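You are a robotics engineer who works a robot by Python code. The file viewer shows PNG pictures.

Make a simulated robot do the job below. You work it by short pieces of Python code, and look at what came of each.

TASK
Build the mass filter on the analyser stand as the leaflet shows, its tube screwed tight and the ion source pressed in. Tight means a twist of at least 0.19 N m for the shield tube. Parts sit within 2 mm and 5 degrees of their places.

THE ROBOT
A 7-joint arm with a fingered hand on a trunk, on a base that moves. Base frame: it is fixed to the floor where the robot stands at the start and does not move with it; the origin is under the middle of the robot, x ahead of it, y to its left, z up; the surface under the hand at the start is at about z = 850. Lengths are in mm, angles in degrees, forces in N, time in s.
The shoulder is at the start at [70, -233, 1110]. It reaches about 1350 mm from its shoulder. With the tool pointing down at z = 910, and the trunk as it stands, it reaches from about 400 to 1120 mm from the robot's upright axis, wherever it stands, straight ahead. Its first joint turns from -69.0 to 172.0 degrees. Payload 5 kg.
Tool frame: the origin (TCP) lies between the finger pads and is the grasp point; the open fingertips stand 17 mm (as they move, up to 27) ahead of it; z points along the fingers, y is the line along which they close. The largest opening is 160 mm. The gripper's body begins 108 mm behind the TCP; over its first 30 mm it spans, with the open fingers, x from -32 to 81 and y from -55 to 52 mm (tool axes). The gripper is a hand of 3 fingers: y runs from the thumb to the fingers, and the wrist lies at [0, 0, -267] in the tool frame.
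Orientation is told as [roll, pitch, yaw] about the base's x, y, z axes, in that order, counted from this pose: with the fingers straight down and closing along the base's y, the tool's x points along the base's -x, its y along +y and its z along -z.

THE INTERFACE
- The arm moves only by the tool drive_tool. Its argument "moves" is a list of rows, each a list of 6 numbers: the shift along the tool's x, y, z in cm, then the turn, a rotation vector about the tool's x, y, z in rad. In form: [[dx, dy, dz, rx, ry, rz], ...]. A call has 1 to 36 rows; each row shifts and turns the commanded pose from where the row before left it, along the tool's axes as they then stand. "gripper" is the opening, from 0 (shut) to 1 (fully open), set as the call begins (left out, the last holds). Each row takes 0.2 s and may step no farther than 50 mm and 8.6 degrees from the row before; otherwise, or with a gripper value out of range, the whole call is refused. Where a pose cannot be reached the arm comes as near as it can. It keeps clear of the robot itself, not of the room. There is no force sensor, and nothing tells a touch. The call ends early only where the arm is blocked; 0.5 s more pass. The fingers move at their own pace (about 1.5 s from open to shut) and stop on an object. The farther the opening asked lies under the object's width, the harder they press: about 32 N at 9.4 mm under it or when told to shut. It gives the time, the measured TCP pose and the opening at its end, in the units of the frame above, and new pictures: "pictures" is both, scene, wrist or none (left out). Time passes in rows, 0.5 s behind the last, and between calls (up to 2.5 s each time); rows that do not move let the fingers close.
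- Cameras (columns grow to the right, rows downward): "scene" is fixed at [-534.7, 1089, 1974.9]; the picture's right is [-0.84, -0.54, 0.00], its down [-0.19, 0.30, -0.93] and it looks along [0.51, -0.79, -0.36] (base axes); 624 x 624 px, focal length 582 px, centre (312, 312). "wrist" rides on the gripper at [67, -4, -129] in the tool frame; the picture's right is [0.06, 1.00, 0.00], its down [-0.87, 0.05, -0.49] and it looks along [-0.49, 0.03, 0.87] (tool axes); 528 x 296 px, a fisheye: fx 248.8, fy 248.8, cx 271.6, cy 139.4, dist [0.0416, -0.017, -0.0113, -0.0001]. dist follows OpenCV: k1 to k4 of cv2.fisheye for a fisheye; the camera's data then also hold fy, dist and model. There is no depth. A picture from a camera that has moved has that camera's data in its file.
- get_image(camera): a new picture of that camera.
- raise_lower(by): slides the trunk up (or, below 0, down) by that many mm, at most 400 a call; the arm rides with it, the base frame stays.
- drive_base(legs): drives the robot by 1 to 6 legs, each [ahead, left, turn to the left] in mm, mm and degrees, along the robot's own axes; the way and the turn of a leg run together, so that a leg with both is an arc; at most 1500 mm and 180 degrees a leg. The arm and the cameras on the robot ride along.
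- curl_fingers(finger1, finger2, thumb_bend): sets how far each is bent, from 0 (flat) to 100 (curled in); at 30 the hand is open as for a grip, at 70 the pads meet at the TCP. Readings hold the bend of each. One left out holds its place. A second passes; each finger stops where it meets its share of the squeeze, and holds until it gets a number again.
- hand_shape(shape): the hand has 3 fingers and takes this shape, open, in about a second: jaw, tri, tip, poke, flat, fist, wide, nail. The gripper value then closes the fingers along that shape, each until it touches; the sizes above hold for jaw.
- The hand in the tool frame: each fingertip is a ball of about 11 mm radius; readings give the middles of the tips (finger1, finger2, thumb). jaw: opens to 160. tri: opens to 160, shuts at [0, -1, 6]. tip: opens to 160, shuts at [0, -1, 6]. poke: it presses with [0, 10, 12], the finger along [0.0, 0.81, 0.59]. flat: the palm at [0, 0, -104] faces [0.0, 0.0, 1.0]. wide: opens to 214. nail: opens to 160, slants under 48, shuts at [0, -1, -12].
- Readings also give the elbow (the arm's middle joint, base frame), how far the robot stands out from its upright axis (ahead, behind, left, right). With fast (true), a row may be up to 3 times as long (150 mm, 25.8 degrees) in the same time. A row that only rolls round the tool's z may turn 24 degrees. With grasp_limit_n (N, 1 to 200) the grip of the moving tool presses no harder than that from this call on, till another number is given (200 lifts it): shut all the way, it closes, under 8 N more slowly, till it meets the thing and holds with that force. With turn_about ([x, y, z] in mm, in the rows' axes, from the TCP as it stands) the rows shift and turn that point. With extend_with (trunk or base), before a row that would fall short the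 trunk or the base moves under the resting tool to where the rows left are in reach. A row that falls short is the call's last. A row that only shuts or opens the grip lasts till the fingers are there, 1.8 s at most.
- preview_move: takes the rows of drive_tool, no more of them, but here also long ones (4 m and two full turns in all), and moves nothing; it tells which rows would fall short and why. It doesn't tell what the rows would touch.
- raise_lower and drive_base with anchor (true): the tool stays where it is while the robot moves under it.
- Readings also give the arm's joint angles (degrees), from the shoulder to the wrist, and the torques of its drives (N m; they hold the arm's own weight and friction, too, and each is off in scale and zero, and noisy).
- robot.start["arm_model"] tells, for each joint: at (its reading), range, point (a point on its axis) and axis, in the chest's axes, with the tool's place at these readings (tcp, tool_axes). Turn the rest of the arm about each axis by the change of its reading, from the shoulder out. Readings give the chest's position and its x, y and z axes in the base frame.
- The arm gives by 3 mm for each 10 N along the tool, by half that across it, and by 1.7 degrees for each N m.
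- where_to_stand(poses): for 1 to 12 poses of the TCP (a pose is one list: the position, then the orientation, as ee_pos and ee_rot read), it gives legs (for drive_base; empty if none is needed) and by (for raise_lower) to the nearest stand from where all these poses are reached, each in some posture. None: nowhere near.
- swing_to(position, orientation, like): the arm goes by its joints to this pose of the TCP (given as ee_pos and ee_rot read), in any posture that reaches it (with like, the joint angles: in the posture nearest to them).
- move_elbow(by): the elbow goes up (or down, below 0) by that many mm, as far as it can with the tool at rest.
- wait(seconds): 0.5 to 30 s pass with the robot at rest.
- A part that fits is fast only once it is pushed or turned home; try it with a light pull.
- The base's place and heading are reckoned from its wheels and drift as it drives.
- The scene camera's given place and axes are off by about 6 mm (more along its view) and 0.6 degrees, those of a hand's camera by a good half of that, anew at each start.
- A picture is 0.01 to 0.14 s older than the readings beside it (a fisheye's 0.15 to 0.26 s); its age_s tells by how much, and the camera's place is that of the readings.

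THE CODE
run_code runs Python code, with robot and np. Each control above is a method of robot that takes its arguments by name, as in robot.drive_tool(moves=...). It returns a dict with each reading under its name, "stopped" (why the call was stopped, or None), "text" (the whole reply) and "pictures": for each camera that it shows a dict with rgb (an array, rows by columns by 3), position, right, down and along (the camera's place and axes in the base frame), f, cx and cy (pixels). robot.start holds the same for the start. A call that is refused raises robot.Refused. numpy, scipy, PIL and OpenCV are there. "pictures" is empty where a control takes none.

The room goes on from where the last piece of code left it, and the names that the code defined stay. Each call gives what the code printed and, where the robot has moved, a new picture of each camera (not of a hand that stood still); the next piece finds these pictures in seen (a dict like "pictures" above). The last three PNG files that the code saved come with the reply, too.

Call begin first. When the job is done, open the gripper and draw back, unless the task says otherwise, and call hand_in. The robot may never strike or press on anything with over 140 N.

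Request:
begin()

```text
The code runs in /workdir/runs/start0.
time: 0.0
ee_pos: [616.2, -322.2, 1144.5]
ee_rot: [0.0, 0.1, 0.0]
width: 159.9
shape: jaw
bend: [30.0, 30.0, 30.0]
fingertips: [[15.3, 90.1, 6.5], [-14.7, 90.7, 6.0], [-0.1, -91.6, 4.8]]
joint angles: [-13.5, 146.8, 29.6, 114.9, -63.6, 49.6, 60.0]
joint torques: [26.64, 17.35, 11.92, -14.18, 0.11, 0.19, -0.15]
elbow: [213.9, -526.8, 1569.7]
trunk travel left (down, up): [-500.0, 440.0]
robot x, y, heading: [2.5, 1.6, 0.0]
stands out: [681.0, 280.0, 280.0, 628.0]
chest position: [3.7, -3.5, 1110.6]
chest axes: [[1.0, 0.0, -0.0029], [0.0, 1.0, 0.004], [0.0029, -0.004, 1.0]]
at 0 s; pictures: scene, wrist
```

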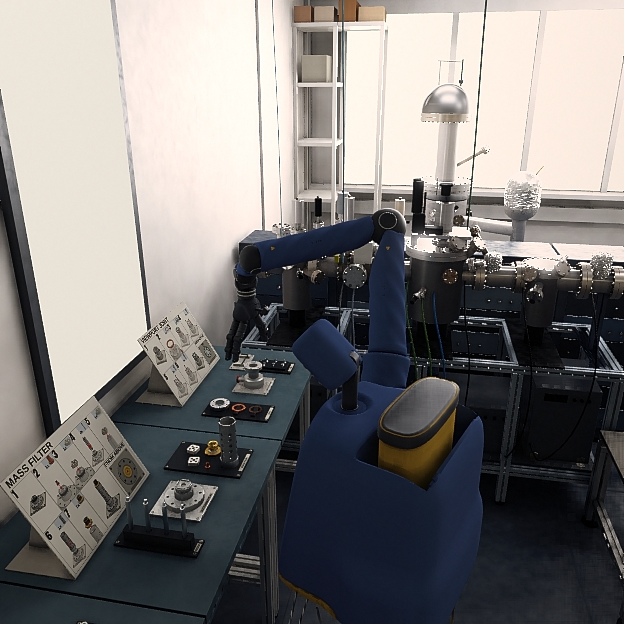

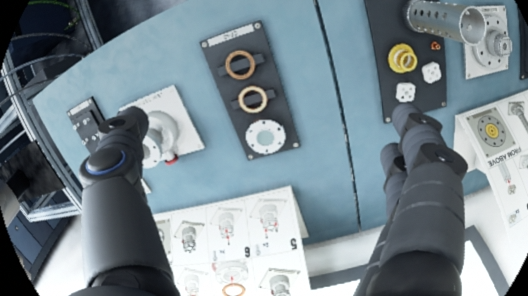

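```python
from PIL import Image
import cv2, json
s=robot.start
print({k:(v if k!='pictures' else None) for k,v in s.items() if k!='text'})
for c,p in s['pictures'].items():
    print(c,{k:v for k,v in p.items() if k!='rgb'})
im=s['pictures']['scene']['rgb']
Image.fromarray(im[380:600,0:280]).resize((1260,990),Image.LANCZOS).save('a.png')
Image.fromarray(s['pictures']['wrist']['rgb']).resize((1584,888),Image.LANCZOS).save('b.png')
```

```text
{'stopped': None, 'time': 0.0, 'ee_pos': [616.2, -322.2, 1144.5], 'ee_rot': [0.0, 0.1, 0.0], 'width': 159.9, 'shape': 'jaw', 'bend': [30.0, 30.0, 30.0], 'fingertips': [[15.3, 90.1, 6.5], [-14.7, 90.7, 6.0], [-0.1, -91.6, 4.8]], 'joint angles': [-13.5, 146.8, 29.6, 114.9, -63.6, 49.6, 60.0], 'joint torques': [26.64, 17.35, 11.92, -14.18, 0.11, 0.19, -0.15], 'elbow': [213.9, -526.8, 1569.7], 'trunk travel left (down, up)': [-500.0, 440.0], 'robot x, y, heading': [2.5, 1.6, 0.0], 'stands out': [681.0, 280.0, 280.0, 628.0], 'chest position': [3.7, -3.5, 1110.6], 'chest axes': [[1.0, 0.0, -0.0029], [0.0, 1.0, 0.004], [0.0029, -0.004, 1.0]], 'pictures': None, 'arm_model': {'at': [-13.52, 146.85, 29.64, 114.89, -63.64, 49.59, 60.01], 'range': [[-66.0, 170.0], [-23.0, 147.0], [-147.0, 147.0], [2.0, 144.0], [-84.0, 84.0], [-115.0, 115.0], [-172.0, 172.0]], 'point': [[66.8, -140.8, 1.3], [66.8, -228.7, 1.7], [99.4, -320.3, 139.3], [209.6, -518.4, 462.6], [545.6, -274.0, 369.1], [608.0, -310.3, 308.5], [608.2, -310.7, 253.6]], 'axis': [[0.0, -1.0, 0.004], [-0.973, 0.0009, 0.231], [0.1934, -0.5436, 0.8167], [-0.3714, 0.73, 0.5738], [0.5576, -0.3188, 0.7664], [0.5003, 0.8658, -0.0039], [0.0048, -0.0073, -1.0]], 'slides': [False, False, False, False, False, False, False], 'tcp': [609.3, -312.3, 41.8], 'tool_axes': [[-1.0, 0.0005, -0.0048], [0.0005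, 1.0, -0.0073], [0.0048, -0.0073, -1.0]]}}
scene {'position': array([-534.7, 1089. , 1974.9]), 'right': array([-0.8402, -0.5423,  0.    ]), 'down': array([-0.1926,  0.2984, -0.9348]), 'along': array([ 0.5069, -0.7854, -0.3551]), 'f': 581.5, 'cx': 312.0, 'cy': 312.0, 'age_s': 0.102}
wrist {'position': array([ 546.6, -325. , 1272.5]), 'right': array([-0.0604,  0.9982,  0.0011]), 'down': array([0.8695, 0.0521, 0.4911]), 'along': array([ 0.4903,  0.0306, -0.871 ]), 'f': 248.8, 'cx': 271.6, 'cy': 139.4, 'fy': 248.8, 'dist': array([ 0.0416, -0.017 , -0.0113, -0.0001]), 'model': 'fisheye', 'age_s': 0.195}
at 0 s; pictures: a.png, b.png
```

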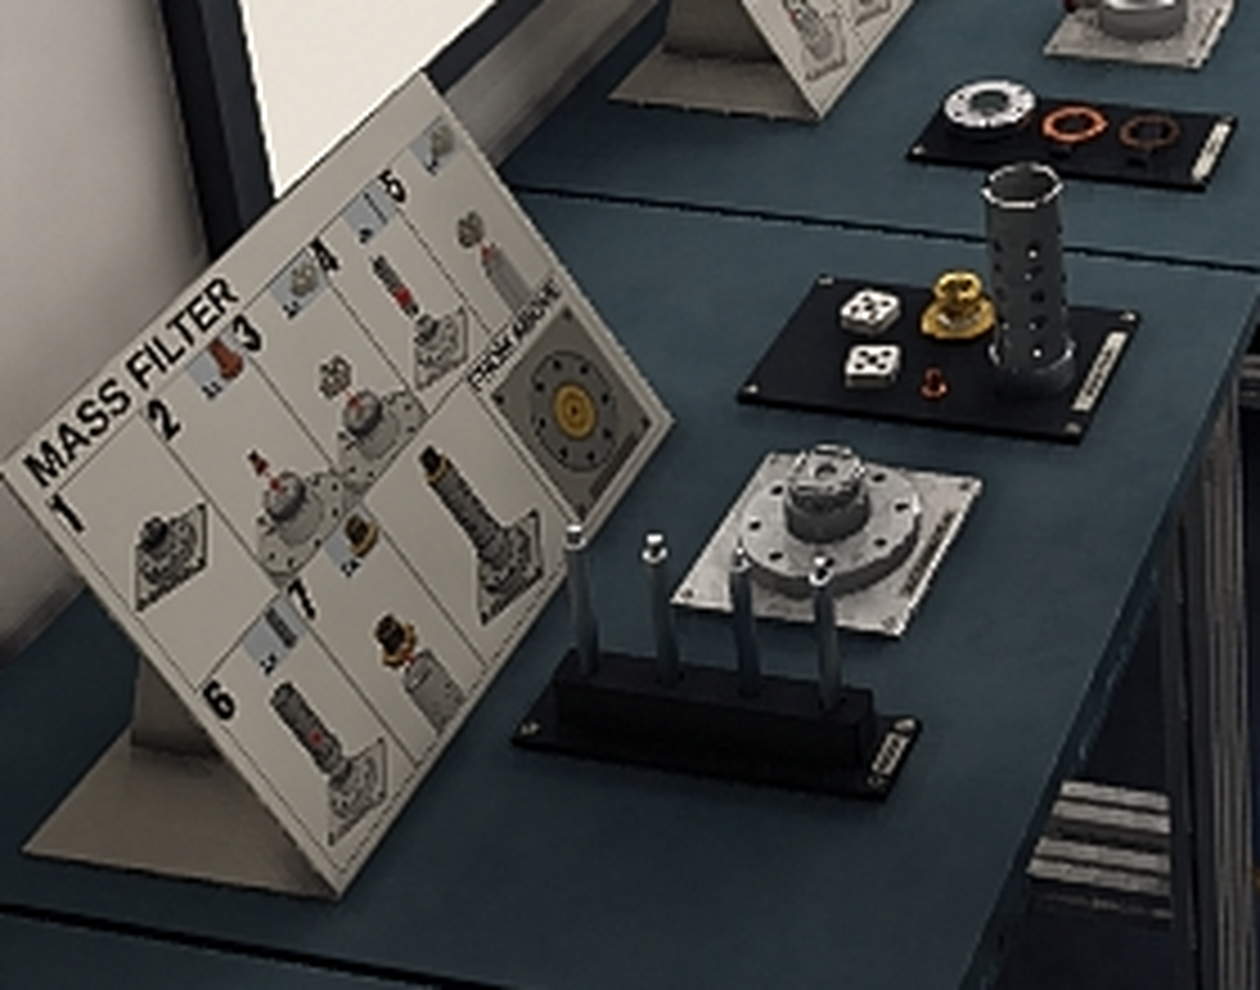

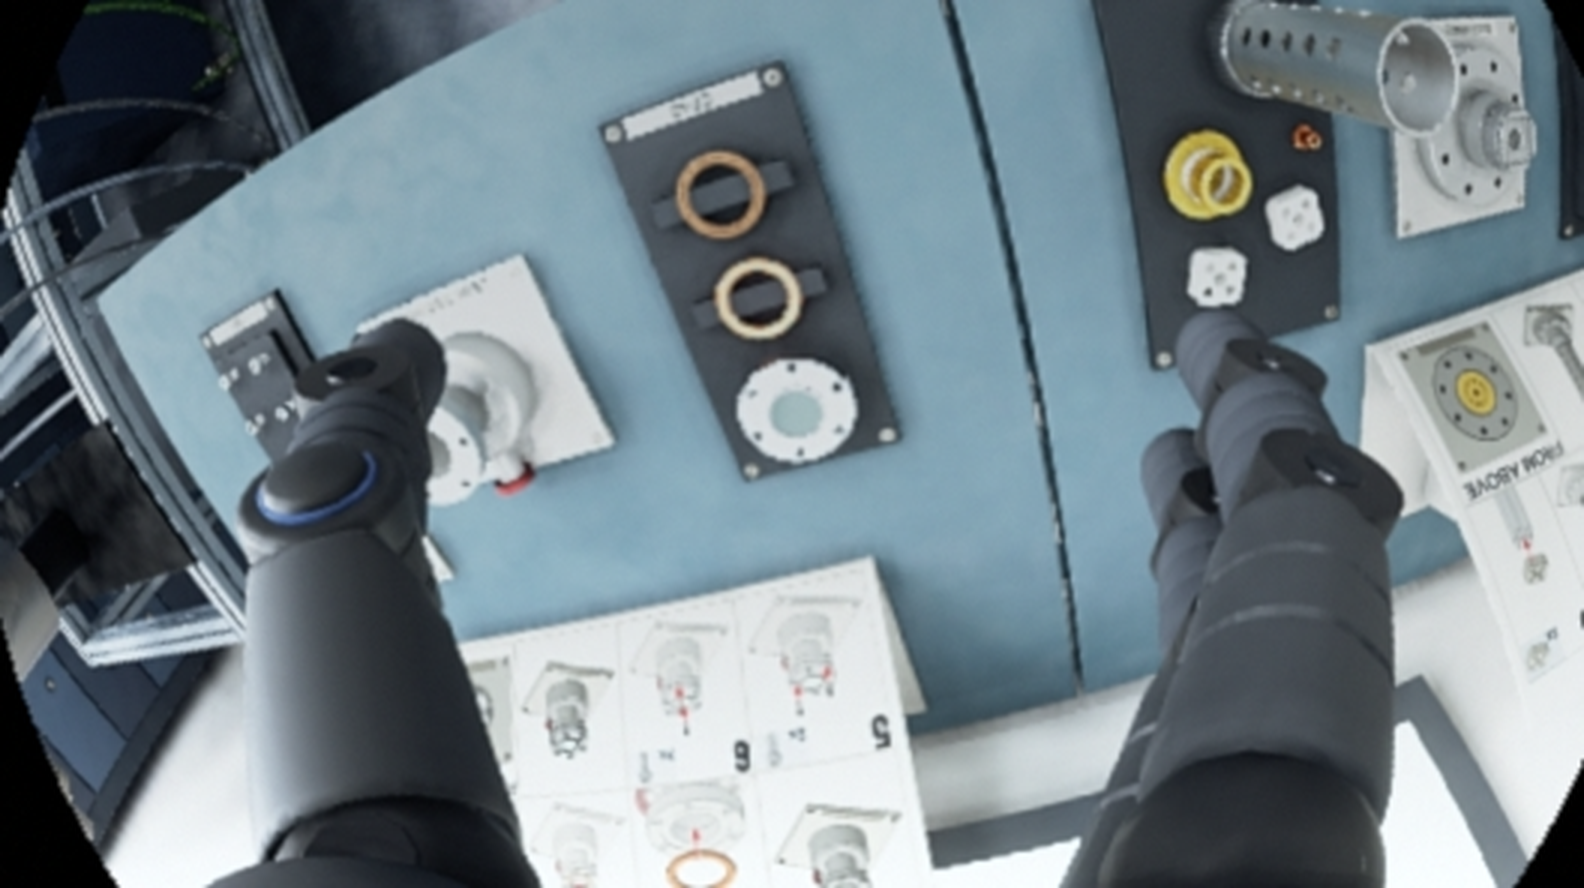

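```python
from scipy.spatial.transform import Rotation as Rot
np.set_printoptions(precision=2,suppress=True)
R0=np.diag([-1.,1.,-1.])
def rpy2R(r): return Rot.from_euler('xyz',r,degrees=True).as_matrix()@R0
def R2rpy(R): return Rot.from_matrix(R@R0.T).as_euler('xyz',degrees=True)
def ray(p,u,v):
    if p.get('model')=='fisheye':
        K=np.array([[p['f'],0,p['cx']],[0,p['fy'],p['cy']],[0,0,1.]])
        x=(u-p['cx'])/p['f']; y=(v-p['cy'])/p['fy']
        td=np.hypot(x,y); k=p['dist']; t=td
        for i in range(20):
            t=t-(t*(1+k[0]*t**2+k[1]*t**4+k[2]*t**6+k[3]*t**8)-td)/(1+3*k[0]*t**2+5*k[1]*t**4+7*k[2]*t**6+9*k[3]*t**8)
        s=np.sin(t)/max(td,1e-9)
        d=np.array([x*s,y*s,np.cos(t)])
    else:
        d=np.array([(u-p['cx'])/p['f'],(v-p['cy'])/p['f'],1.])
    w=d[0]*np.array(p['right'])+d[1]*np.array(p['down'])+d[2]*np.array(p['along'])
    return np.array(p['position']),w/np.linalg.norm(w)
def onz(p,u,v,z):
    o,d=ray(p,u,v); return o+d*(z-o[2])/d[2]
def proj(p,X):
    X=np.atleast_2d(np.array(X,float))-np.array(p['position'])
    c=X@np.array([p['right'],p['down'],p['along']]).T
    if p.get('model')=='fisheye':
        r=np.hypot(c[:,0],c[:,1]); t=np.arctan2(r,c[:,2]); k=p['dist']
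        td=t*(1+k[0]*t**2+k[1]*t**4+k[2]*t**6+k[3]*t**8)
        s=td/np.maximum(r,1e-9)
        return np.stack([p['cx']+p['f']*s*c[:,0],p['cy']+p['fy']*s*c[:,1]],1)
    return np.stack([p['cx']+p['f']*c[:,0]/c[:,2],p['cy']+p['f']*c[:,1]/c[:,2]],1)
def tri(obs):
    A=np.zeros((3,3));b=np.zeros(3);rs=[]
    for p,u,v in obs:
        o,d=ray(p,u,v);M=np.eye(3)-np.outer(d,d);A+=M;b+=M@o;rs.append((o,M))
    X=np.linalg.solve(A,b)
    return X,[round(float(np.linalg.norm(M@(X-o))),2) for o,M in rs]
S0=s['pictures']['scene'];W0=s['pictures']['wrist']
def sc(x,y): return (x/4.5, 380+y/4.5)
for n,(x,y),z in [('standTL',(775,455),850),('standTR',(980,480),850),('standBR',(900,635),850),('standBL',(672,605),850),('boss',(827,468),900),('tray',(825,278),850),('tray',(1138,315),850),('tray',(1080,440),850),('tray',(738,402),850),('rack',(512,742),850),('rack',(885,798),850),('rack',(920,720),850),('leaf',(340,893),850),('leaf',(675,418),850),('leafback',(22,850),850),('edge',(1255,270),850),('edge',(960,985),850)]:
    print(n,onz(S0,*sc(x,y),z))
print(tri([(S0,*sc(1022,185)),(W0,1418/3,77/3)]))
print(tri([(S0,*sc(827,468)),(W0,1514/3,138/3)]))
print(tri([(S0,*sc(870,308)),(W0,1217/3,277/3)]))
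print(tri([(S0,*sc(872,362)),(W0,1296/3,217/3)]))
print(tri([(S0,*sc(750,390)),(W0,1331/3,312/3)]))
```

```text
standTL [636.66  69.41 850.  ]
standTR [500.51  13.61 850.  ]
standBR [440.82 155.5  850.  ]
standBL [580.84 213.25 850.  ]
boss [546.32 106.07 900.  ]
tray [ 762.01 -105.91  850.  ]
tray [ 531.04 -196.78  850.  ]
tray [471.53 -56.87 850.  ]
tray [702.33  40.66 850.  ]
rack [569.67 347.23 850.  ]
rack [354.25 260.59 850.  ]
rack [380.01 203.43 850.  ]
leaf [556.97 474.21 850.  ]
leaf [725.73  77.7  850.  ]
leafback [732.98 551.25 850.  ]
edge [ 492.88 -292.56  850.  ]
edge [229.35 336.35 850.  ]
(array([ 523.89,  -80.54, 1020.93]), [7.07, 7.07])
(array([521.66, 121.87, 917.31]), [5.84, 5.84])
(array([665.6 , -67.5 , 875.42]), [8.84, 8.84])
(array([618.98, -20.04, 875.27]), [8.25, 8.25])
(array([679.96,  40.5 , 863.96]), [7.49, 7.49])
at 0 s; pictures: none, as the robot has not moved
```

```python
class G: pass
g=G(); g.last=s; g.log=[]
g.cp=np.array(s['ee_pos']); g.cR=rpy2R(s['ee_rot'])
def upd(r):
    g.last=r; return r
def cur(): return np.array(g.last['ee_pos']),rpy2R(g.last['ee_rot'])
def rows_to(p0,Rr0,p1,R1,step=40,astep=7.5,n=None):
    rv=Rot.from_matrix(Rr0.T@R1).as_rotvec()
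    if n is None: n=int(max(1,np.ceil(np.linalg.norm(p1-p0)/step),np.ceil(np.degrees(np.linalg.norm(rv))/astep)))
    rows=[];R=Rr0.copy();d=(p1-p0)/n;dR=Rot.from_rotvec(rv/n).as_matrix()
    for i in range(n):
        rows.append([float(x) for x in list(R.T@d/10)+list(rv/n)]);R=R@dR
    return rows
def st(r=None):
    r=r or g.last
    print('t',r['time'],'pos',r['ee_pos'],'rot',r['ee_rot'],'w',r['width'],'stop',r['stopped'],'q',r['joint angles'])
print(robot.preview_move(moves=rows_to(g.cp,g.cR,np.array([540,0,1170.]),rpy2R([0,0,22.5])))['text'])
r=upd(robot.drive_tool(moves=rows_to(g.cp,g.cR,np.array([540,0,1170.]),rpy2R([0,0,22.5])),pictures='both'))
print(r['text'])
```

```text
would fall short: row 6, 7, 8, 9 (row 6: joint 2, 5 at its end (1 is at the shoulder); short by 9.0 mm and 1.0 degrees; another posture of the arm reaches the last pose; with extend_with the robot looks for a place from which the rows are in reach)
fingertips at the last pose, as now bent (base frame): [[490.0, 79.0, 1164.0], [518.0, 91.0, 1164.0], [574.0, -83.0, 1166.0]]
time: 2.5
ee_pos: [566.4, -112.5, 1158.9]
ee_rot: [0.5, -0.2, 14.4]
width: 160.0
shape: jaw
bend: [30.0, 30.0, 30.0]
fingertips: [[14.4, 90.1, 6.1], [-15.0, 89.8, 5.8], [-0.1, -91.6, 4.8]]
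joint angles: [-36.7, 147.0, 75.4, 117.5, -83.7, 46.0, 66.9]
joint torques: [32.63, 8.1, 13.67, -12.72, 0.16, 0.27, -0.04]
elbow: [370.9, -507.1, 1496.3]
out of reach, approached as far as the arm can: row 6 (row 6: joint 2, 5 at its end (1 is at the shoulder); short by 7.0 mm and 1.0 degrees)
joints allow a turn about the tool's z of: [100.0, -230.0]
trunk travel left (down, up): [-500.0, 440.0]
robot x, y, heading: [2.5, 1.6, 0.0]
stands out: [624.0, 280.0, 280.0, 601.0]
chest position: [2.8, -4.1, 1107.5]
chest axes: [[1.0, 0.0001, -0.0035], [-0.0001, 1.0, 0.0035], [0.0035, -0.0035, 1.0]]
at 2 s; pictures: scene, wrist
```

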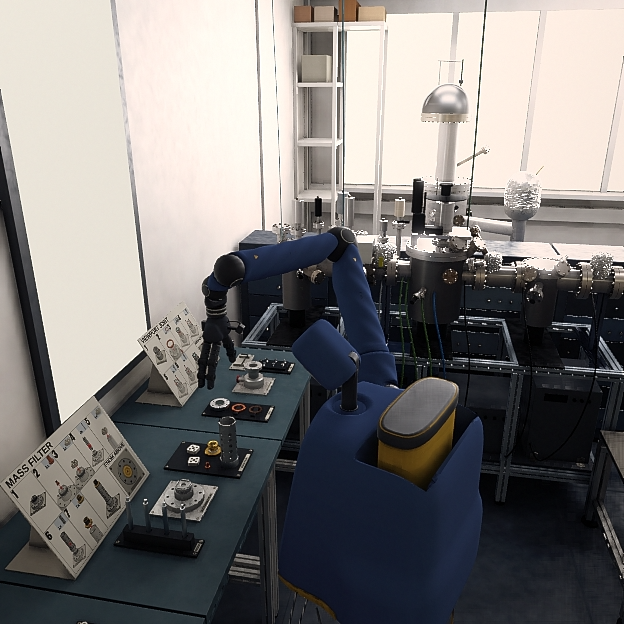

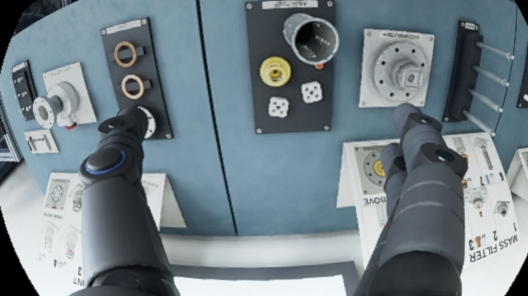

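```python
AM=s['arm_model']
def fk(q,chest=None,cax=None,full=False):
    R=np.eye(3);t=np.zeros(3);pts=[]
    for i in range(7):
        a=np.array(AM['axis'][i]);p=np.array(AM['point'][i])
        Ri=Rot.from_rotvec(a/np.linalg.norm(a)*np.radians(q[i]-AM['at'][i])).as_matrix()
        pts.append(R@p+t)
        t=R@(p-Ri@p)+t;R=R@Ri
    P=R@np.array(AM['tcp'])+t;RR=R@np.array(AM['tool_axes']).T
    if chest is not None:
        C=np.array(cax).T;P=C@P+chest;RR=C@RR;pts=[C@x+chest for x in pts]
    return (P,RR,pts) if full else (P,RR)
P,RR=fk(r['joint angles'],np.array(r['chest position']),r['chest axes']);print(P,R2rpy(RR))
from scipy.optimize import least_squares
rng=np.array(AM['range']);mid=rng.mean(1);half=(rng[:,1]-rng[:,0])/2
def ik(P,R,q0,w=0.02):
    def f(q):
        p,rr=fk(q)
        return np.r_[(p-P)/10,np.degrees(Rot.from_matrix(rr@R.T).as_rotvec()),w*10*((q-mid)/half)**3]
    o=least_squares(f,np.clip(q0,rng[:,0]+1,rng[:,1]-1),bounds=(rng[:,0],rng[:,1]),max_nfev=60)
    return o.x,np.linalg.norm(o.fun[:6])
import time;t0=time.time()
for cz in (1110,1300,1500):
  for x in (540,680):
    for y in (-350,-100,100):
        q,e=ik(np.array([x,y,950.-cz]),R0,np.array(s['joint angles']))
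        print(cz,x,y,q.round(0),round(e,2),fk(q,full=True)[2][3].round(0))
print(time.time()-t0)
```

```text
[ 561.48 -108.29 1161.51] [ 0.25 -0.31 14.49]
1110 540 -350 [-22. 132.  29. 132. -62.  27.  68.] 0.0 [ 243. -634.  351.]
1110 540 -100 [-47. 147.  66. 132. -66.  27.  97.] 0.0 [ 436. -504.  325.]
1110 540 100 [-66. 147.  89. 131. -78.  23. 102.] 14.46 [ 514. -502.  207.]
1110 680 -350 [-35. 138.  34. 114. -63.  30.  60.] 0.0 [ 339. -587.  339.]
1110 680 -100 [-63. 147.  79. 113. -84.  22.  79.] 0.6 [ 508. -503.  218.]
1110 680 100 [-66. 147.  84. 118. -78.  20.  88.] 16.36 [ 517. -502.  200.]
1300 540 -350 [-43. 130.  27. 133. -54.   6.  69.] 0.0 [ 350. -644.  255.]
1300 540 -100 [-66. 147.  62. 133. -65.   5.  96.] 1.4 [ 520. -506.  187.]
1300 540 100 [-66. 147.  69. 133. -62.   8.  99.] 17.56 [ 520. -504.  191.]
1300 680 -350 [-51. 137.  33. 115. -54.  14.  62.] 0.0 [ 416. -598.  243.]
1300 680 -100 [-66. 147.  59. 117. -64.  10.  81.] 3.64 [ 520. -507.  185.]
1300 680 100 [-66. 147.  66. 122. -61.  10.  88.] 19.2 [ 520. -505.  189.]
1500 540 -350 [-66. 136.  23. 125. -39. -10.  66.] 0.0 [ 460. -606.  142.]
1500 540 -100 [-66. 147.  37. 131. -42.  -7.  85.] 11.46 [ 520. -515.  173.]
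1500 540 100 [-66. 147.  48. 133. -45.  -3.  91.] 25.78 [ 521. -510.  179.]
1500 680 -350 [-66. 147.  21. 109. -32.   5.  65.] 0.05 [ 518. -523.  166.]
1500 680 -100 [-66. 147.  39. 119. -43.   1.  77.] 13.4 [ 520. -514.  174.]
1500 680 100 [-66. 147.  48. 123. -45.   2.  84.] 27.25 [ 521. -510.  179.]
0.6606032848358154
at 2 s; pictures: none, as the robot has not moved
```

```python
def marg(q): return np.minimum(q-rng[:,0],rng[:,1]-q)
rs=np.random.RandomState(0)
def best(P,R,n=6):
    out=[]
    for k in range(n):
        q0=np.array(s['joint angles']) if k==0 else mid+half*rs.uniform(-.8,.8,7)
        q,e=ik(P,R,q0,0.05)
        if e<0.3: out.append((marg(q).min(),q))
    out.sort(key=lambda x:-x[0]);return out
for cz in (950,1110,1300):
  for x in (600,750):
    for y in (-600,-400,-200):
        o=best(np.array([x,y,980.-cz]),R0,4)
        print(cz,x,y,[(round(m),q.round(0).tolist()) for m,q in o[:1]], fk(o[0][1],full=True)[2][3].round(0) if o else None)
```

```text
950 600 -600 [(17, [147.0, -6.0, 115.0, 103.0, 59.0, 51.0, 82.0])] [ 387. -202.  463.]
950 600 -400 [(6, [-11.0, 141.0, 24.0, 114.0, -69.0, 47.0, 49.0])] [ 186. -568.  435.]
950 600 -200 [(10, [153.0, 35.0, -127.0, 117.0, -74.0, 46.0, 71.0])] [ 299. -528.  418.]
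950 750 -600 [(20, [142.0, 2.0, 127.0, 83.0, 60.0, 57.0, 98.0])] [ 425. -274.  433.]
950 750 -400 [(1, [150.0, 35.0, -146.0, 92.0, -78.0, 45.0, 38.0])] [ 326. -531.  399.]
950 750 -200 [] None
1110 600 -600 [(17, [135.0, -6.0, 116.0, 110.0, 55.0, 36.0, 75.0])] [ 473. -205.  391.]
1110 600 -400 [(13, [-22.0, 134.0, 25.0, 122.0, -63.0, 31.0, 58.0])] [ 245. -624.  361.]
1110 600 -200 [(14, [138.0, 40.0, -123.0, 125.0, -70.0, 30.0, 80.0])] [ 380. -565.  326.]
1110 750 -600 [(10, [-32.0, 137.0, 15.0, 90.0, -63.0, 39.0, 29.0])] [ 318. -604.  338.]
1110 750 -400 [(7, [137.0, -16.0, 134.0, 103.0, 53.0, 38.0, 99.0])] [ 456. -101.  387.]
1110 750 -200 [(15, [133.0, 32.0, -128.0, 104.0, -69.0, 32.0, 66.0])] [ 441. -496.  326.]
1300 600 -600 [(24, [-27.0, 123.0, 5.0, 112.0, -55.0, 17.0, 37.0])] [ 240. -699.  258.]
1300 600 -400 [(17, [-40.0, 130.0, 25.0, 124.0, -55.0, 13.0, 60.0])] [ 332. -649.  266.]
1300 600 -200 [(4, [-54.0, 143.0, 46.0, 128.0, -57.0, 11.0, 83.0])] [ 458. -541.  259.]
1300 750 -600 [(22, [116.0, -1.0, 124.0, 92.0, 56.0, 25.0, 89.0])] [ 580. -246.  231.]
1300 750 -400 [(9, [-51.0, 138.0, 32.0, 104.0, -55.0, 20.0, 54.0])] [ 420. -591.  248.]
1300 750 -200 [(0, [-61.0, 147.0, 51.0, 106.0, -62.0, 17.0, 69.0])] [ 505. -509.  216.]
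at 2 s; pictures: none, as the robot has not moved
```

```python
q0=np.array([-27.0, 123.0, 5.0, 112.0, -55.0, 17.0, 37.0])
for cz in (1200,1350,1500):
  for x in (300,450,600,750):
    line=[]
    for y in (-900,-750,-600,-450):
        ms=[]
        for z in (890,1150):
            q,e=ik(np.array([x,y,z-cz]),R0,q0,0.05)
            ms.append(round(marg(q).min()) if e<0.3 else -1)
        line.append(ms)
    print(cz,x,line)
for uv,z in [((601,430),850),((590,540),0),((500,505),0),((300,500),0),((624,600),0)]: print(uv,onz(S0,*uv,z))
```

```text
1200 300 [[23, 8], [21, 6], [4, 7], [-1, -1]]
1200 450 [[27, 11], [26, 11], [16, 12], [5, 11]]
1200 600 [[26, 11], [26, 11], [24, 11], [20, 11]]
1200 750 [[12, 4], [17, 5], [16, 6], [11, 4]]
1350 300 [[33, 16], [25, 14], [9, 4], [-1, -1]]
1350 450 [[37, 21], [35, 20], [20, 17], [9, 5]]
1350 600 [[19, 20], [25, 20], [21, 19], [13, 17]]
1350 750 [[-1, 12], [6, 14], [7, 13], [4, 10]]
1500 300 [[44, 25], [33, 21], [19, 5], [8, -1]]
1500 450 [[22, 30], [27, 29], [13, 17], [0, 5]]
1500 600 [[-1, 28], [2, 27], [1, 25], [0, 20]]
1500 750 [[-1, 9], [-1, 16], [-1, 16], [-1, 11]]
(601, 430) [-430.95 -964.19  850.  ]
(590, 540) [ -453.4  -1449.76     0.  ]
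(500, 505) [  -26.14 -1468.63     0.  ]
(300, 500) [ 853.27 -947.23    0.  ]
(624, 600) [ -629.56 -1152.65     0.  ]
at 2 s; pictures: none, as the robot has not moved
```

```python
r=upd(robot.raise_lower(by=230));st()
r=upd(robot.drive_base(legs=[[-263,-217,0],[0,0,78]]));print(r['text'])
```

```text
t 5.8 pos [565.0, -113.2, 1390.2] rot [0.4, -0.1, 14.4] w 160.0 stop None q [-36.7, 147.1, 75.5, 117.4, -83.9, 46.2, 66.9]
time: 11.3
ee_pos: [-35.3, 311.9, 1390.3]
ee_rot: [0.5, -0.1, 92.6]
width: 160.0
shape: jaw
bend: [30.0, 30.0, 30.0]
fingertips: [[14.4, 90.1, 6.1], [-15.0, 89.8, 5.8], [-0.1, -91.6, 4.8]]
joint angles: [-36.6, 147.1, 75.5, 117.5, -84.0, 46.2, 66.9]
joint torques: [32.21, 6.65, 14.69, -12.36, 0.2, 0.14, 0.02]
elbow: [308.8, 36.8, 1727.7]
trunk travel left (down, up): [-728.0, 212.0]
robot x, y, heading: [-262.5, -219.6, 78.1]
stands out: [624.0, 280.0, 280.0, 600.0]
chest position: [-257.9, -214.9, 1337.0]
chest axes: [[0.2064, 0.9785, -0.0037], [-0.9785, 0.2064, 0.003], [0.0037, 0.003, 1.0]]
at 11 s; pictures: scene, wrist
```

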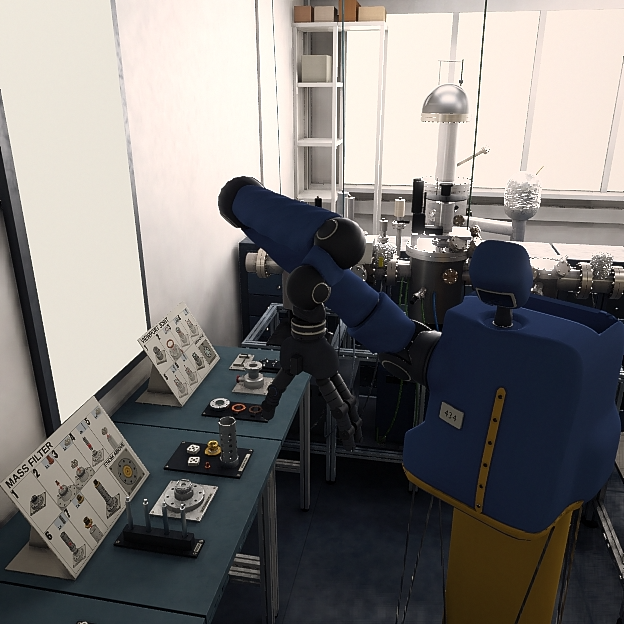

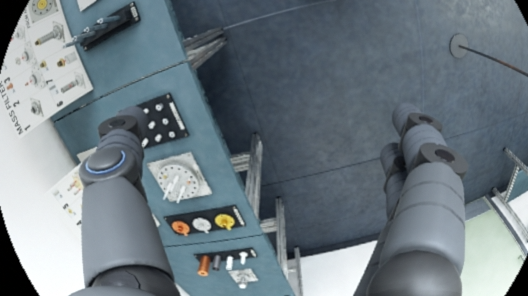

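```python
def ikw(P,R,q0=None):
    L=g.last;C=np.array(L['chest axes']).T;c=np.array(L['chest position'])
    return ik(C.T@(np.array(P)-c),C.T@R,np.array(q0 if q0 is not None else L['joint angles']),0.05)
q,e=ikw([500,100,1220],rpy2R([0,0,22.5]),q0);print(q,e)
r=upd(robot.swing_to(position=[500,100,1220],orientation=[0,0,22.5],like=[float(x) for x in q]));print(r['text'])
```

```text
[  9.52 131.69 -19.53 116.34 -63.51  33.24  79.03] 0.0037846973785656203
time: 16.0
ee_pos: [500.9, 100.3, 1219.7]
ee_rot: [0.1, -0.2, 22.8]
width: 160.0
shape: jaw
bend: [30.0, 30.0, 30.0]
fingertips: [[14.4, 90.1, 6.1], [-15.0, 89.8, 5.8], [-0.1, -91.6, 4.8]]
joint angles: [10.1, 131.0, -18.0, 117.2, -65.3, 32.6, 79.5]
joint torques: [11.93, 36.04, 14.64, -10.45, 0.05, 0.19, -0.09]
elbow: [398.2, -317.4, 1697.8]
trunk travel left (down, up): [-728.0, 212.0]
robot x, y, heading: [-262.5, -219.6, 78.0]
stands out: [569.0, 280.0, 280.0, 766.0]
chest position: [-254.9, -219.0, 1339.2]
chest axes: [[0.2075, 0.9782, -0.0017], [-0.9782, 0.2075, 0.0058], [0.006, 0.0005, 1.0]]
at 16 s; pictures: scene, wrist
```

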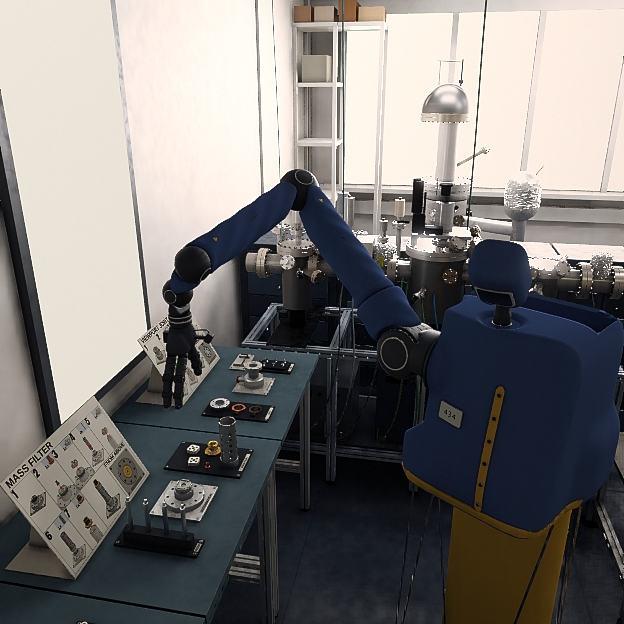

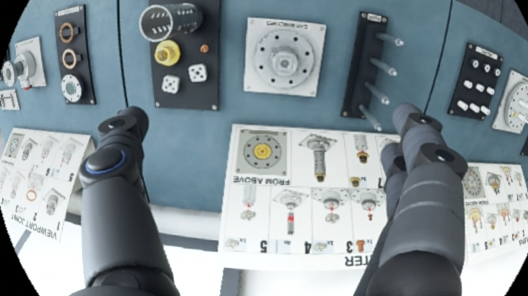

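```python
YB=22.5
RB=Rot.from_euler('z',YB,degrees=True).as_matrix()
def b2w(p): return RB@np.array(p,float)
def w2b(p): return RB.T@np.array(p,float)
W1=seen['wrist'];print({k:v for k,v in W1.items() if k!='rgb'})
for n,a,b in [('leaf BR',(675,418),(232,124)),('leaf TR',(420,72),(219,267)),('stand TL',(775,455),(244,92)),('stand TR',(980,480),(247,17)),('stand BR',(900,635),(326,25)),('stand BL',(672,605),(316,97)),('tube top',(1022,185),(156,23)),('boss',(827,468),(285,63)),('rod1',(575,530),(378,128)),('rod4',(820,565),(400,43))]:
    X,e=tri([(S0,*sc(*a)),(W1,*b)]);print(n,w2b(X),e)
Image.fromarray(W1['rgb'][::-1,::-1]).resize((1584,888),Image.LANCZOS).save('b.png')
```

```text
{'position': array([ 436.9,   69.8, 1349. ]), 'right': array([-0.44,  0.9 , -0.  ]), 'down': array([0.78, 0.39, 0.49]), 'along': array([ 0.44,  0.22, -0.87]), 'f': 248.8, 'cx': 271.6, 'cy': 139.4, 'fy': 248.8, 'dist': array([ 0.04, -0.02, -0.01, -0.  ]), 'model': 'fisheye', 'age_s': 0.183}
leaf BR [ 674.39 -171.35  875.36] [7.0, 7.0]
leaf TR [ 830.98 -171.12 1121.73] [8.39, 8.39]
stand TL [ 595.95 -147.02  875.99] [2.53, 2.53]
stand TR [ 449.95 -145.01  878.7 ] [4.06, 4.06]
stand BR [452.19   0.48 873.79] [3.09, 3.09]
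stand BL [599.63  -0.05 872.16] [4.33, 4.33]
tube top [ 447.99 -246.35 1041.86] [1.66, 1.66]
boss [522.52 -73.2  930.81] [4.67, 4.67]
rod1 [602.68  89.14 996.52] [5.86, 5.86]
rod4 [455.85  91.14 997.69] [3.66, 3.66]
at 16 s; pictures: b.png
```

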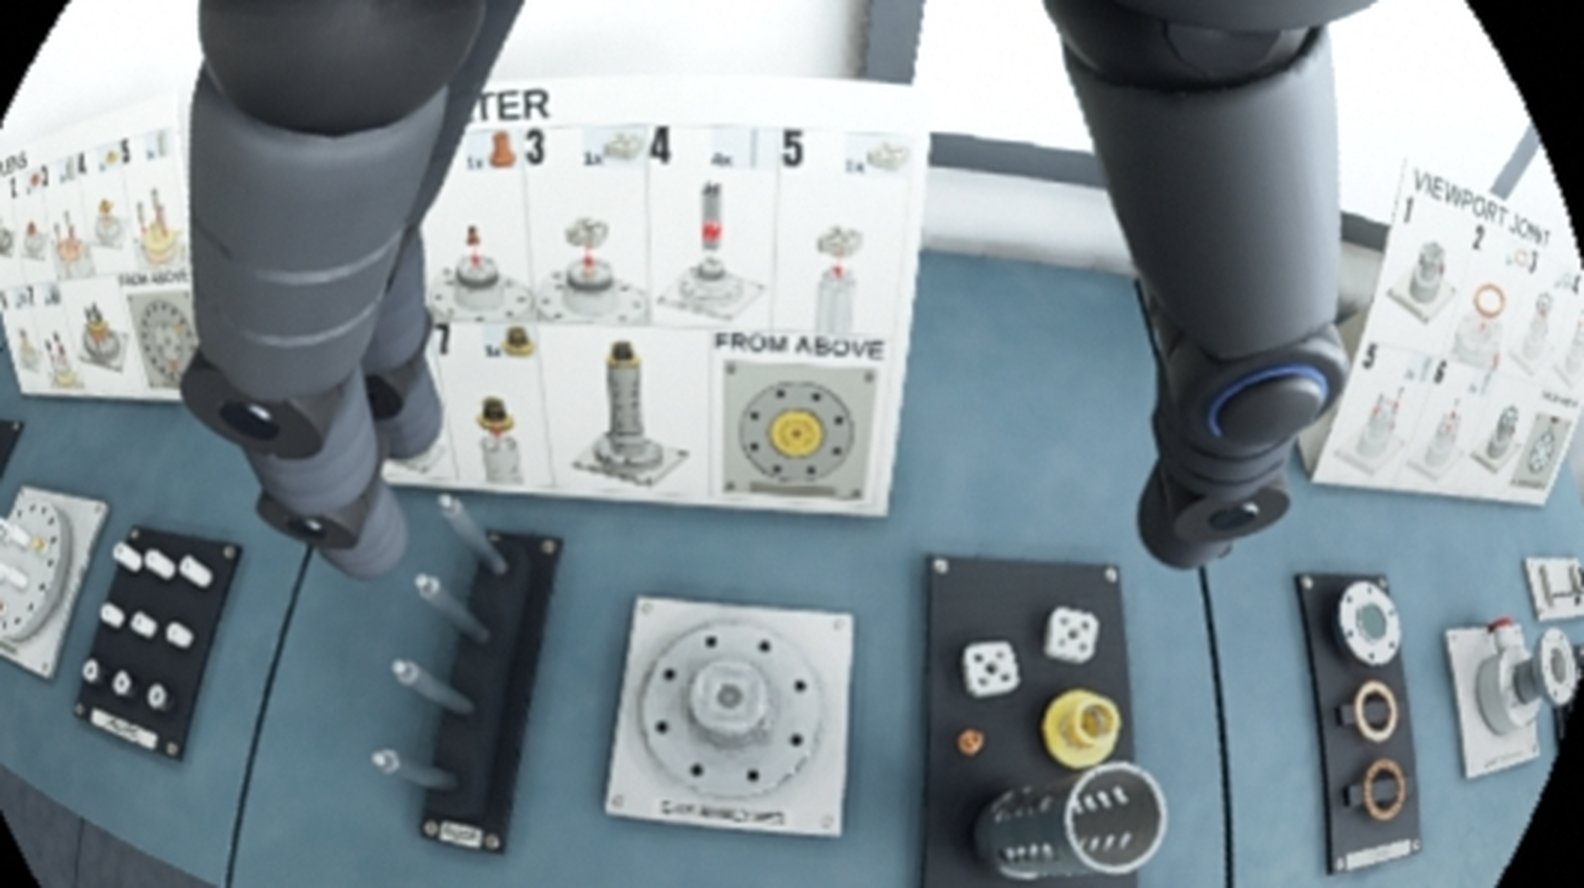

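```python
def BR(yaw=0,pitch=0,roll=0):
    return RB@Rot.from_euler('xyz',[roll,pitch,yaw],degrees=True).as_matrix()@R0
g.cp=np.array([500,100,1220.]);g.cR=rpy2R([0,0,22.5])
g.shots=[]
def sync(): g.cp,g.cR=cur()
def go(pb,R=None,step=40,astep=7.5,grip=None,pic=None,lim=None,n=None,pad=0,quiet=False,**kw):
    p=b2w(pb);R=g.cR if R is None else R
    rows=rows_to(g.cp,g.cR,p,R,step,astep,n)+[[0]*6]*pad
    for i in range(0,len(rows),36):
        a=dict(moves=rows[i:i+36],**kw)
        if grip is not None:a['gripper']=float(grip)
        if lim is not None:a['grasp_limit_n']=lim
        if pic and i+36>=len(rows):a['pictures']=pic
        r=upd(robot.drive_tool(**a))
        if r['stopped'] or 'out of reach' in r['text']:
            print('!!',r['text']);sync();return r
    g.cp,g.cR=p,R
    P,RR=cur()
    if not quiet: print('t',r['time'],'at',w2b(P),'err',w2b(P-p),'rot',w2b(np.degrees(Rot.from_matrix(RR@R.T).as_rotvec())),'w',r['width'],'marg',marg(np.array(r['joint angles'])).min().round(0))
    return r
def shot(wait=0.5):
    if wait: upd(robot.wait(seconds=wait))
    r=robot.get_image(camera='wrist');p=r['pictures']['wrist']
    L=r if 'ee_pos' in r else g.last
    p=dict(p);p['P']=np.array(L['ee_pos']);p['R']=rpy2R(L['ee_rot']);p['tips']=L.get('fingertips');p['cp']=g.cp.copy();p['cR']=g.cR.copy()
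    g.shots.append(p);p['i']=len(g.shots)-1;return p
def show(p,name='a.png',box=None,k=3,flip=False,gam=1):
    im=p['rgb']
    if box: im=im[max(0,box[1]):box[3],max(0,box[0]):box[2]]
    if flip: im=im[::-1,::-1]
    if gam!=1: im=(255*(im/255.)**gam).astype(np.uint8)
    Image.fromarray(np.ascontiguousarray(im)).resize((im.shape[1]*k,im.shape[0]*k),Image.BICUBIC).save(name)
CAM=np.array([67,-4,-129.])
def camto(cb,R): return w2b(b2w(cb)-R@CAM)
R=BR(0,-25)
pb=camto([784-0.85*205,-50,1046+0.53*205+10],R);print(pb)
go(pb,R)
p=shot();print(robot.get_image(camera='wrist').keys());show(p,'a.png',flip=True,gam=1.6)
go(pb+[0,140,0],R)
p=shot();show(p,'b.png',flip=True,gam=1.6)
```

```text
[ 724.99  -46.   1076.05]
t 17.9 at [ 723.47  -45.74 1075.3 ] err [-1.52  0.26 -0.75] rot [-0.18  0.3  -0.08] w 160.0 marg 25.0
dict_keys(['stopped', 'text', 'taken', 'pictures'])
t 20.2 at [ 724.72   94.99 1075.8 ] err [-0.27  0.99 -0.25] rot [-0.   0.1 -0. ] w 160.0 marg 17.0
at 21 s; pictures: scene, wrist, a.png, b.png
```

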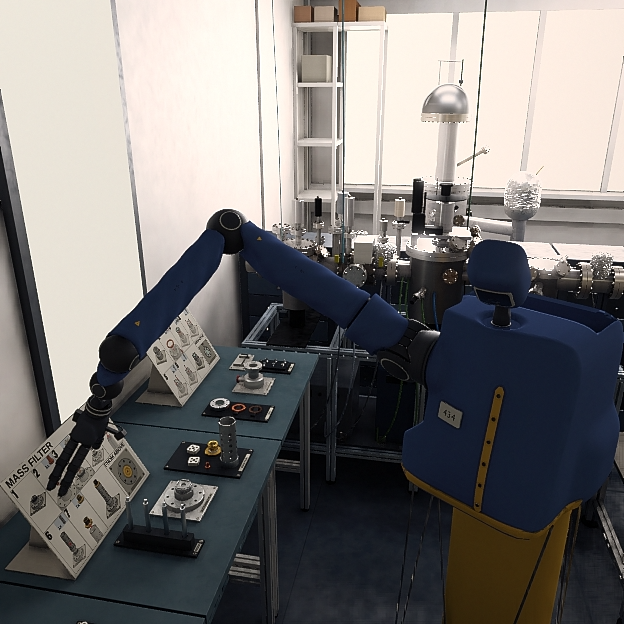

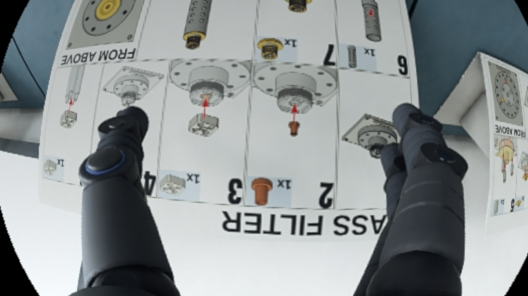

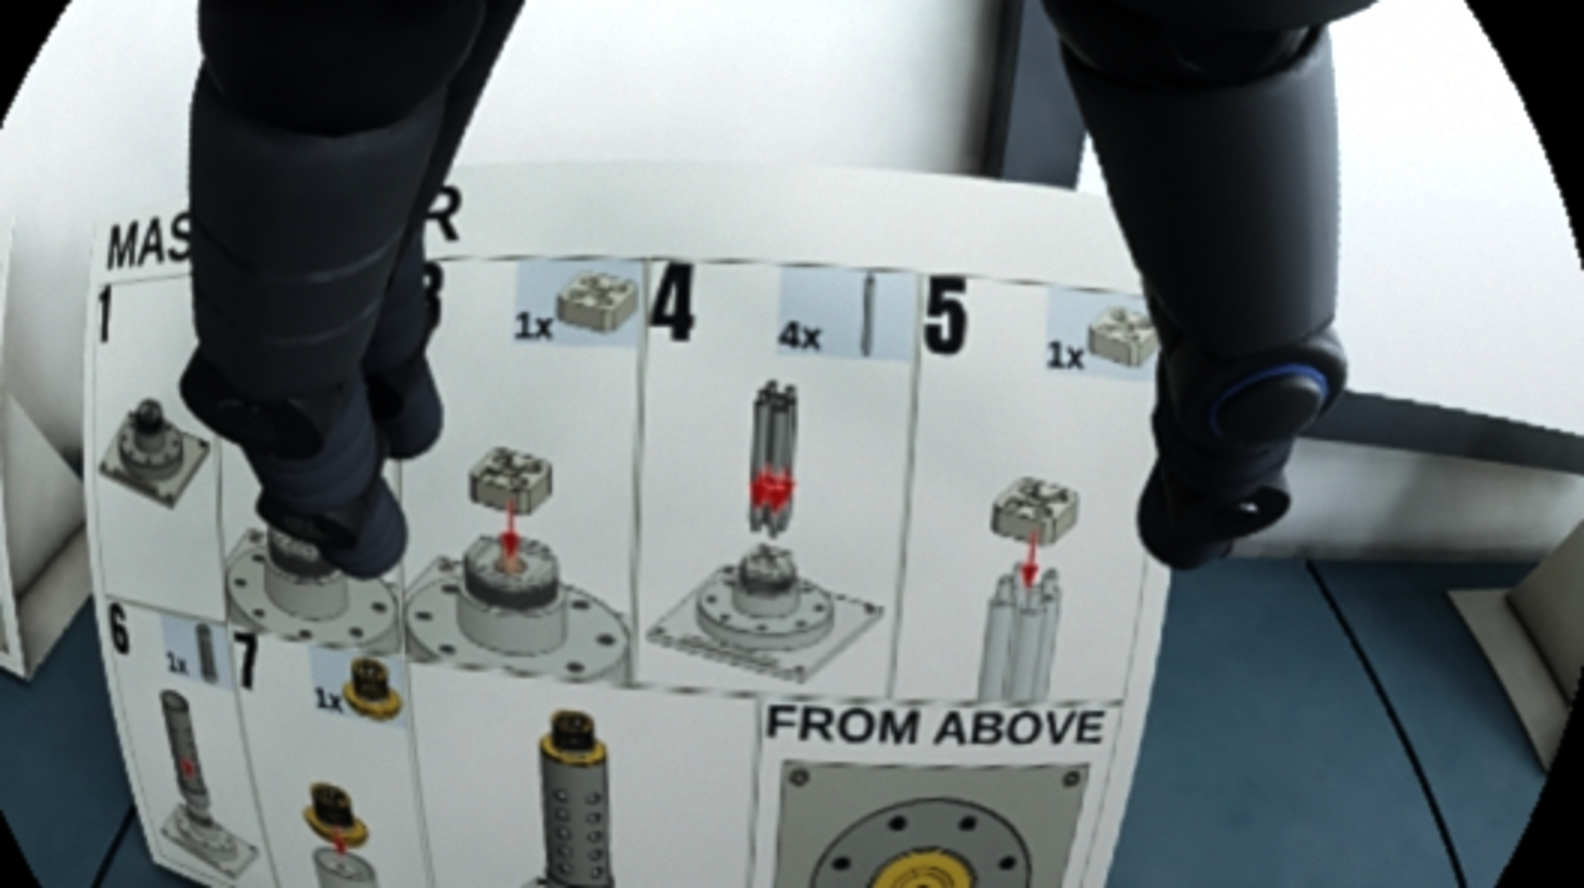

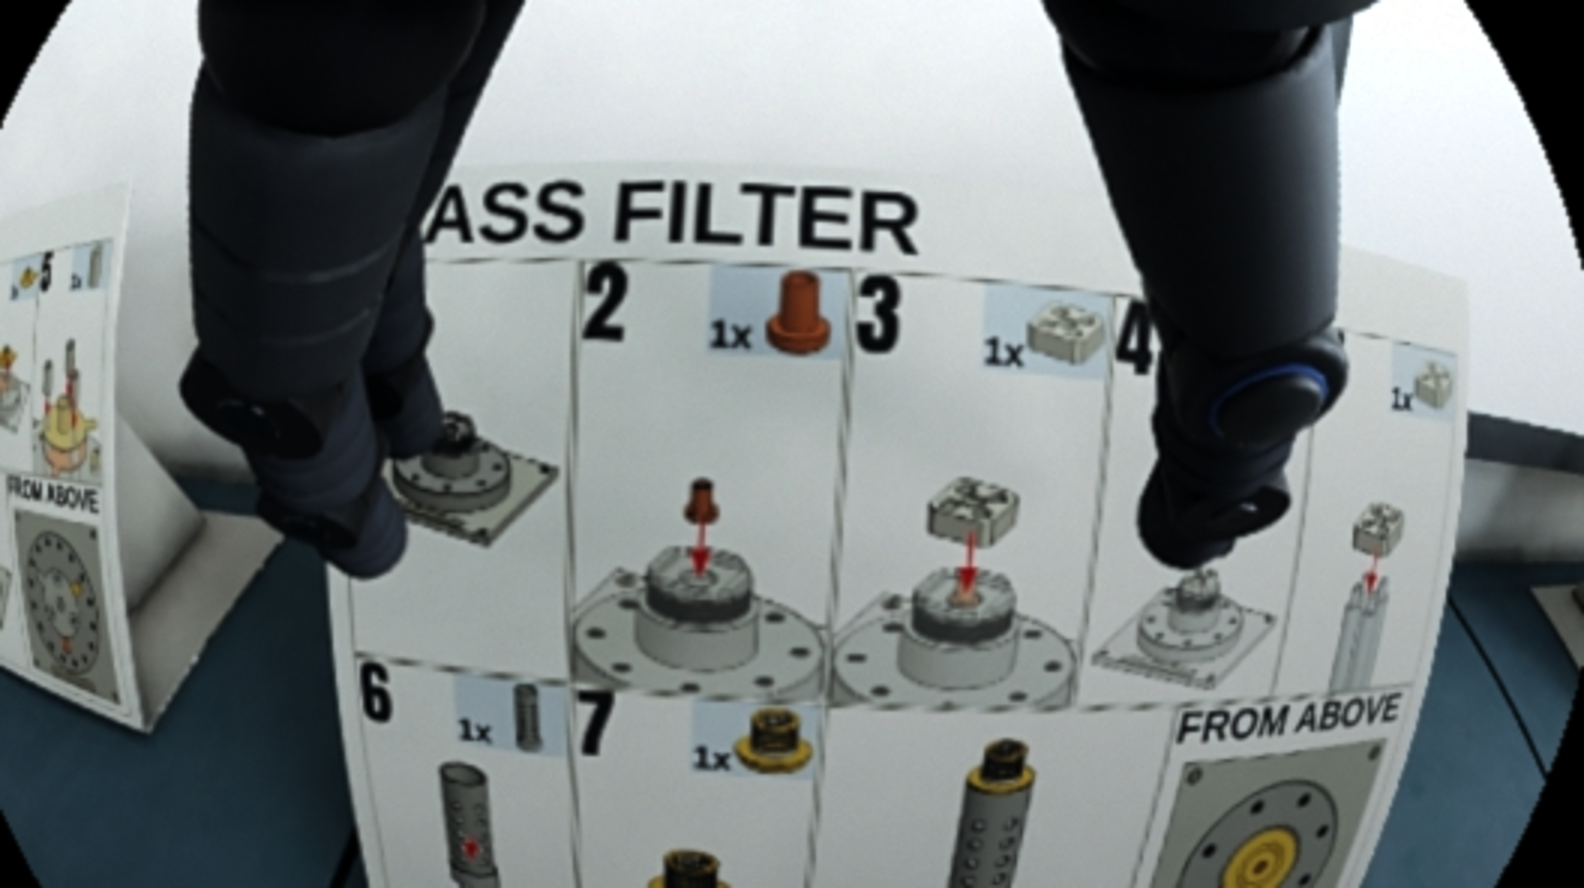

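```python
show(p,'a.png',box=(150,50,345,215),k=7,flip=True,gam=1.3)
R=BR(0,-3)
go([690,95,1060],R);go([685,150,1045],R)
p=shot();show(p,'b.png',box=(130,30,420,230),k=5,flip=True,gam=1.5)
go([685,-40,1045],R)
p=shot();show(p,'c.png',box=(130,30,420,230),k=5,flip=True,gam=1.5)
```

```text
t 22.0 at [ 690.25   96.18 1060.4 ] err [0.25 1.18 0.4 ] rot [-0.1   0.1   0.19] w 160.0 marg 17.0
t 22.9 at [ 685.7   150.01 1043.9 ] err [ 0.7   0.01 -1.1 ] rot [-0.2   0.1   0.19] w 160.0 marg 14.0
t 25.6 at [ 684.44  -42.24 1045.3 ] err [-0.56 -2.24  0.3 ] rot [-0.1   0.1   0.19] w 160.0 marg 26.0
at 26 s; pictures: scene, wrist, a.png, b.png, c.png
```

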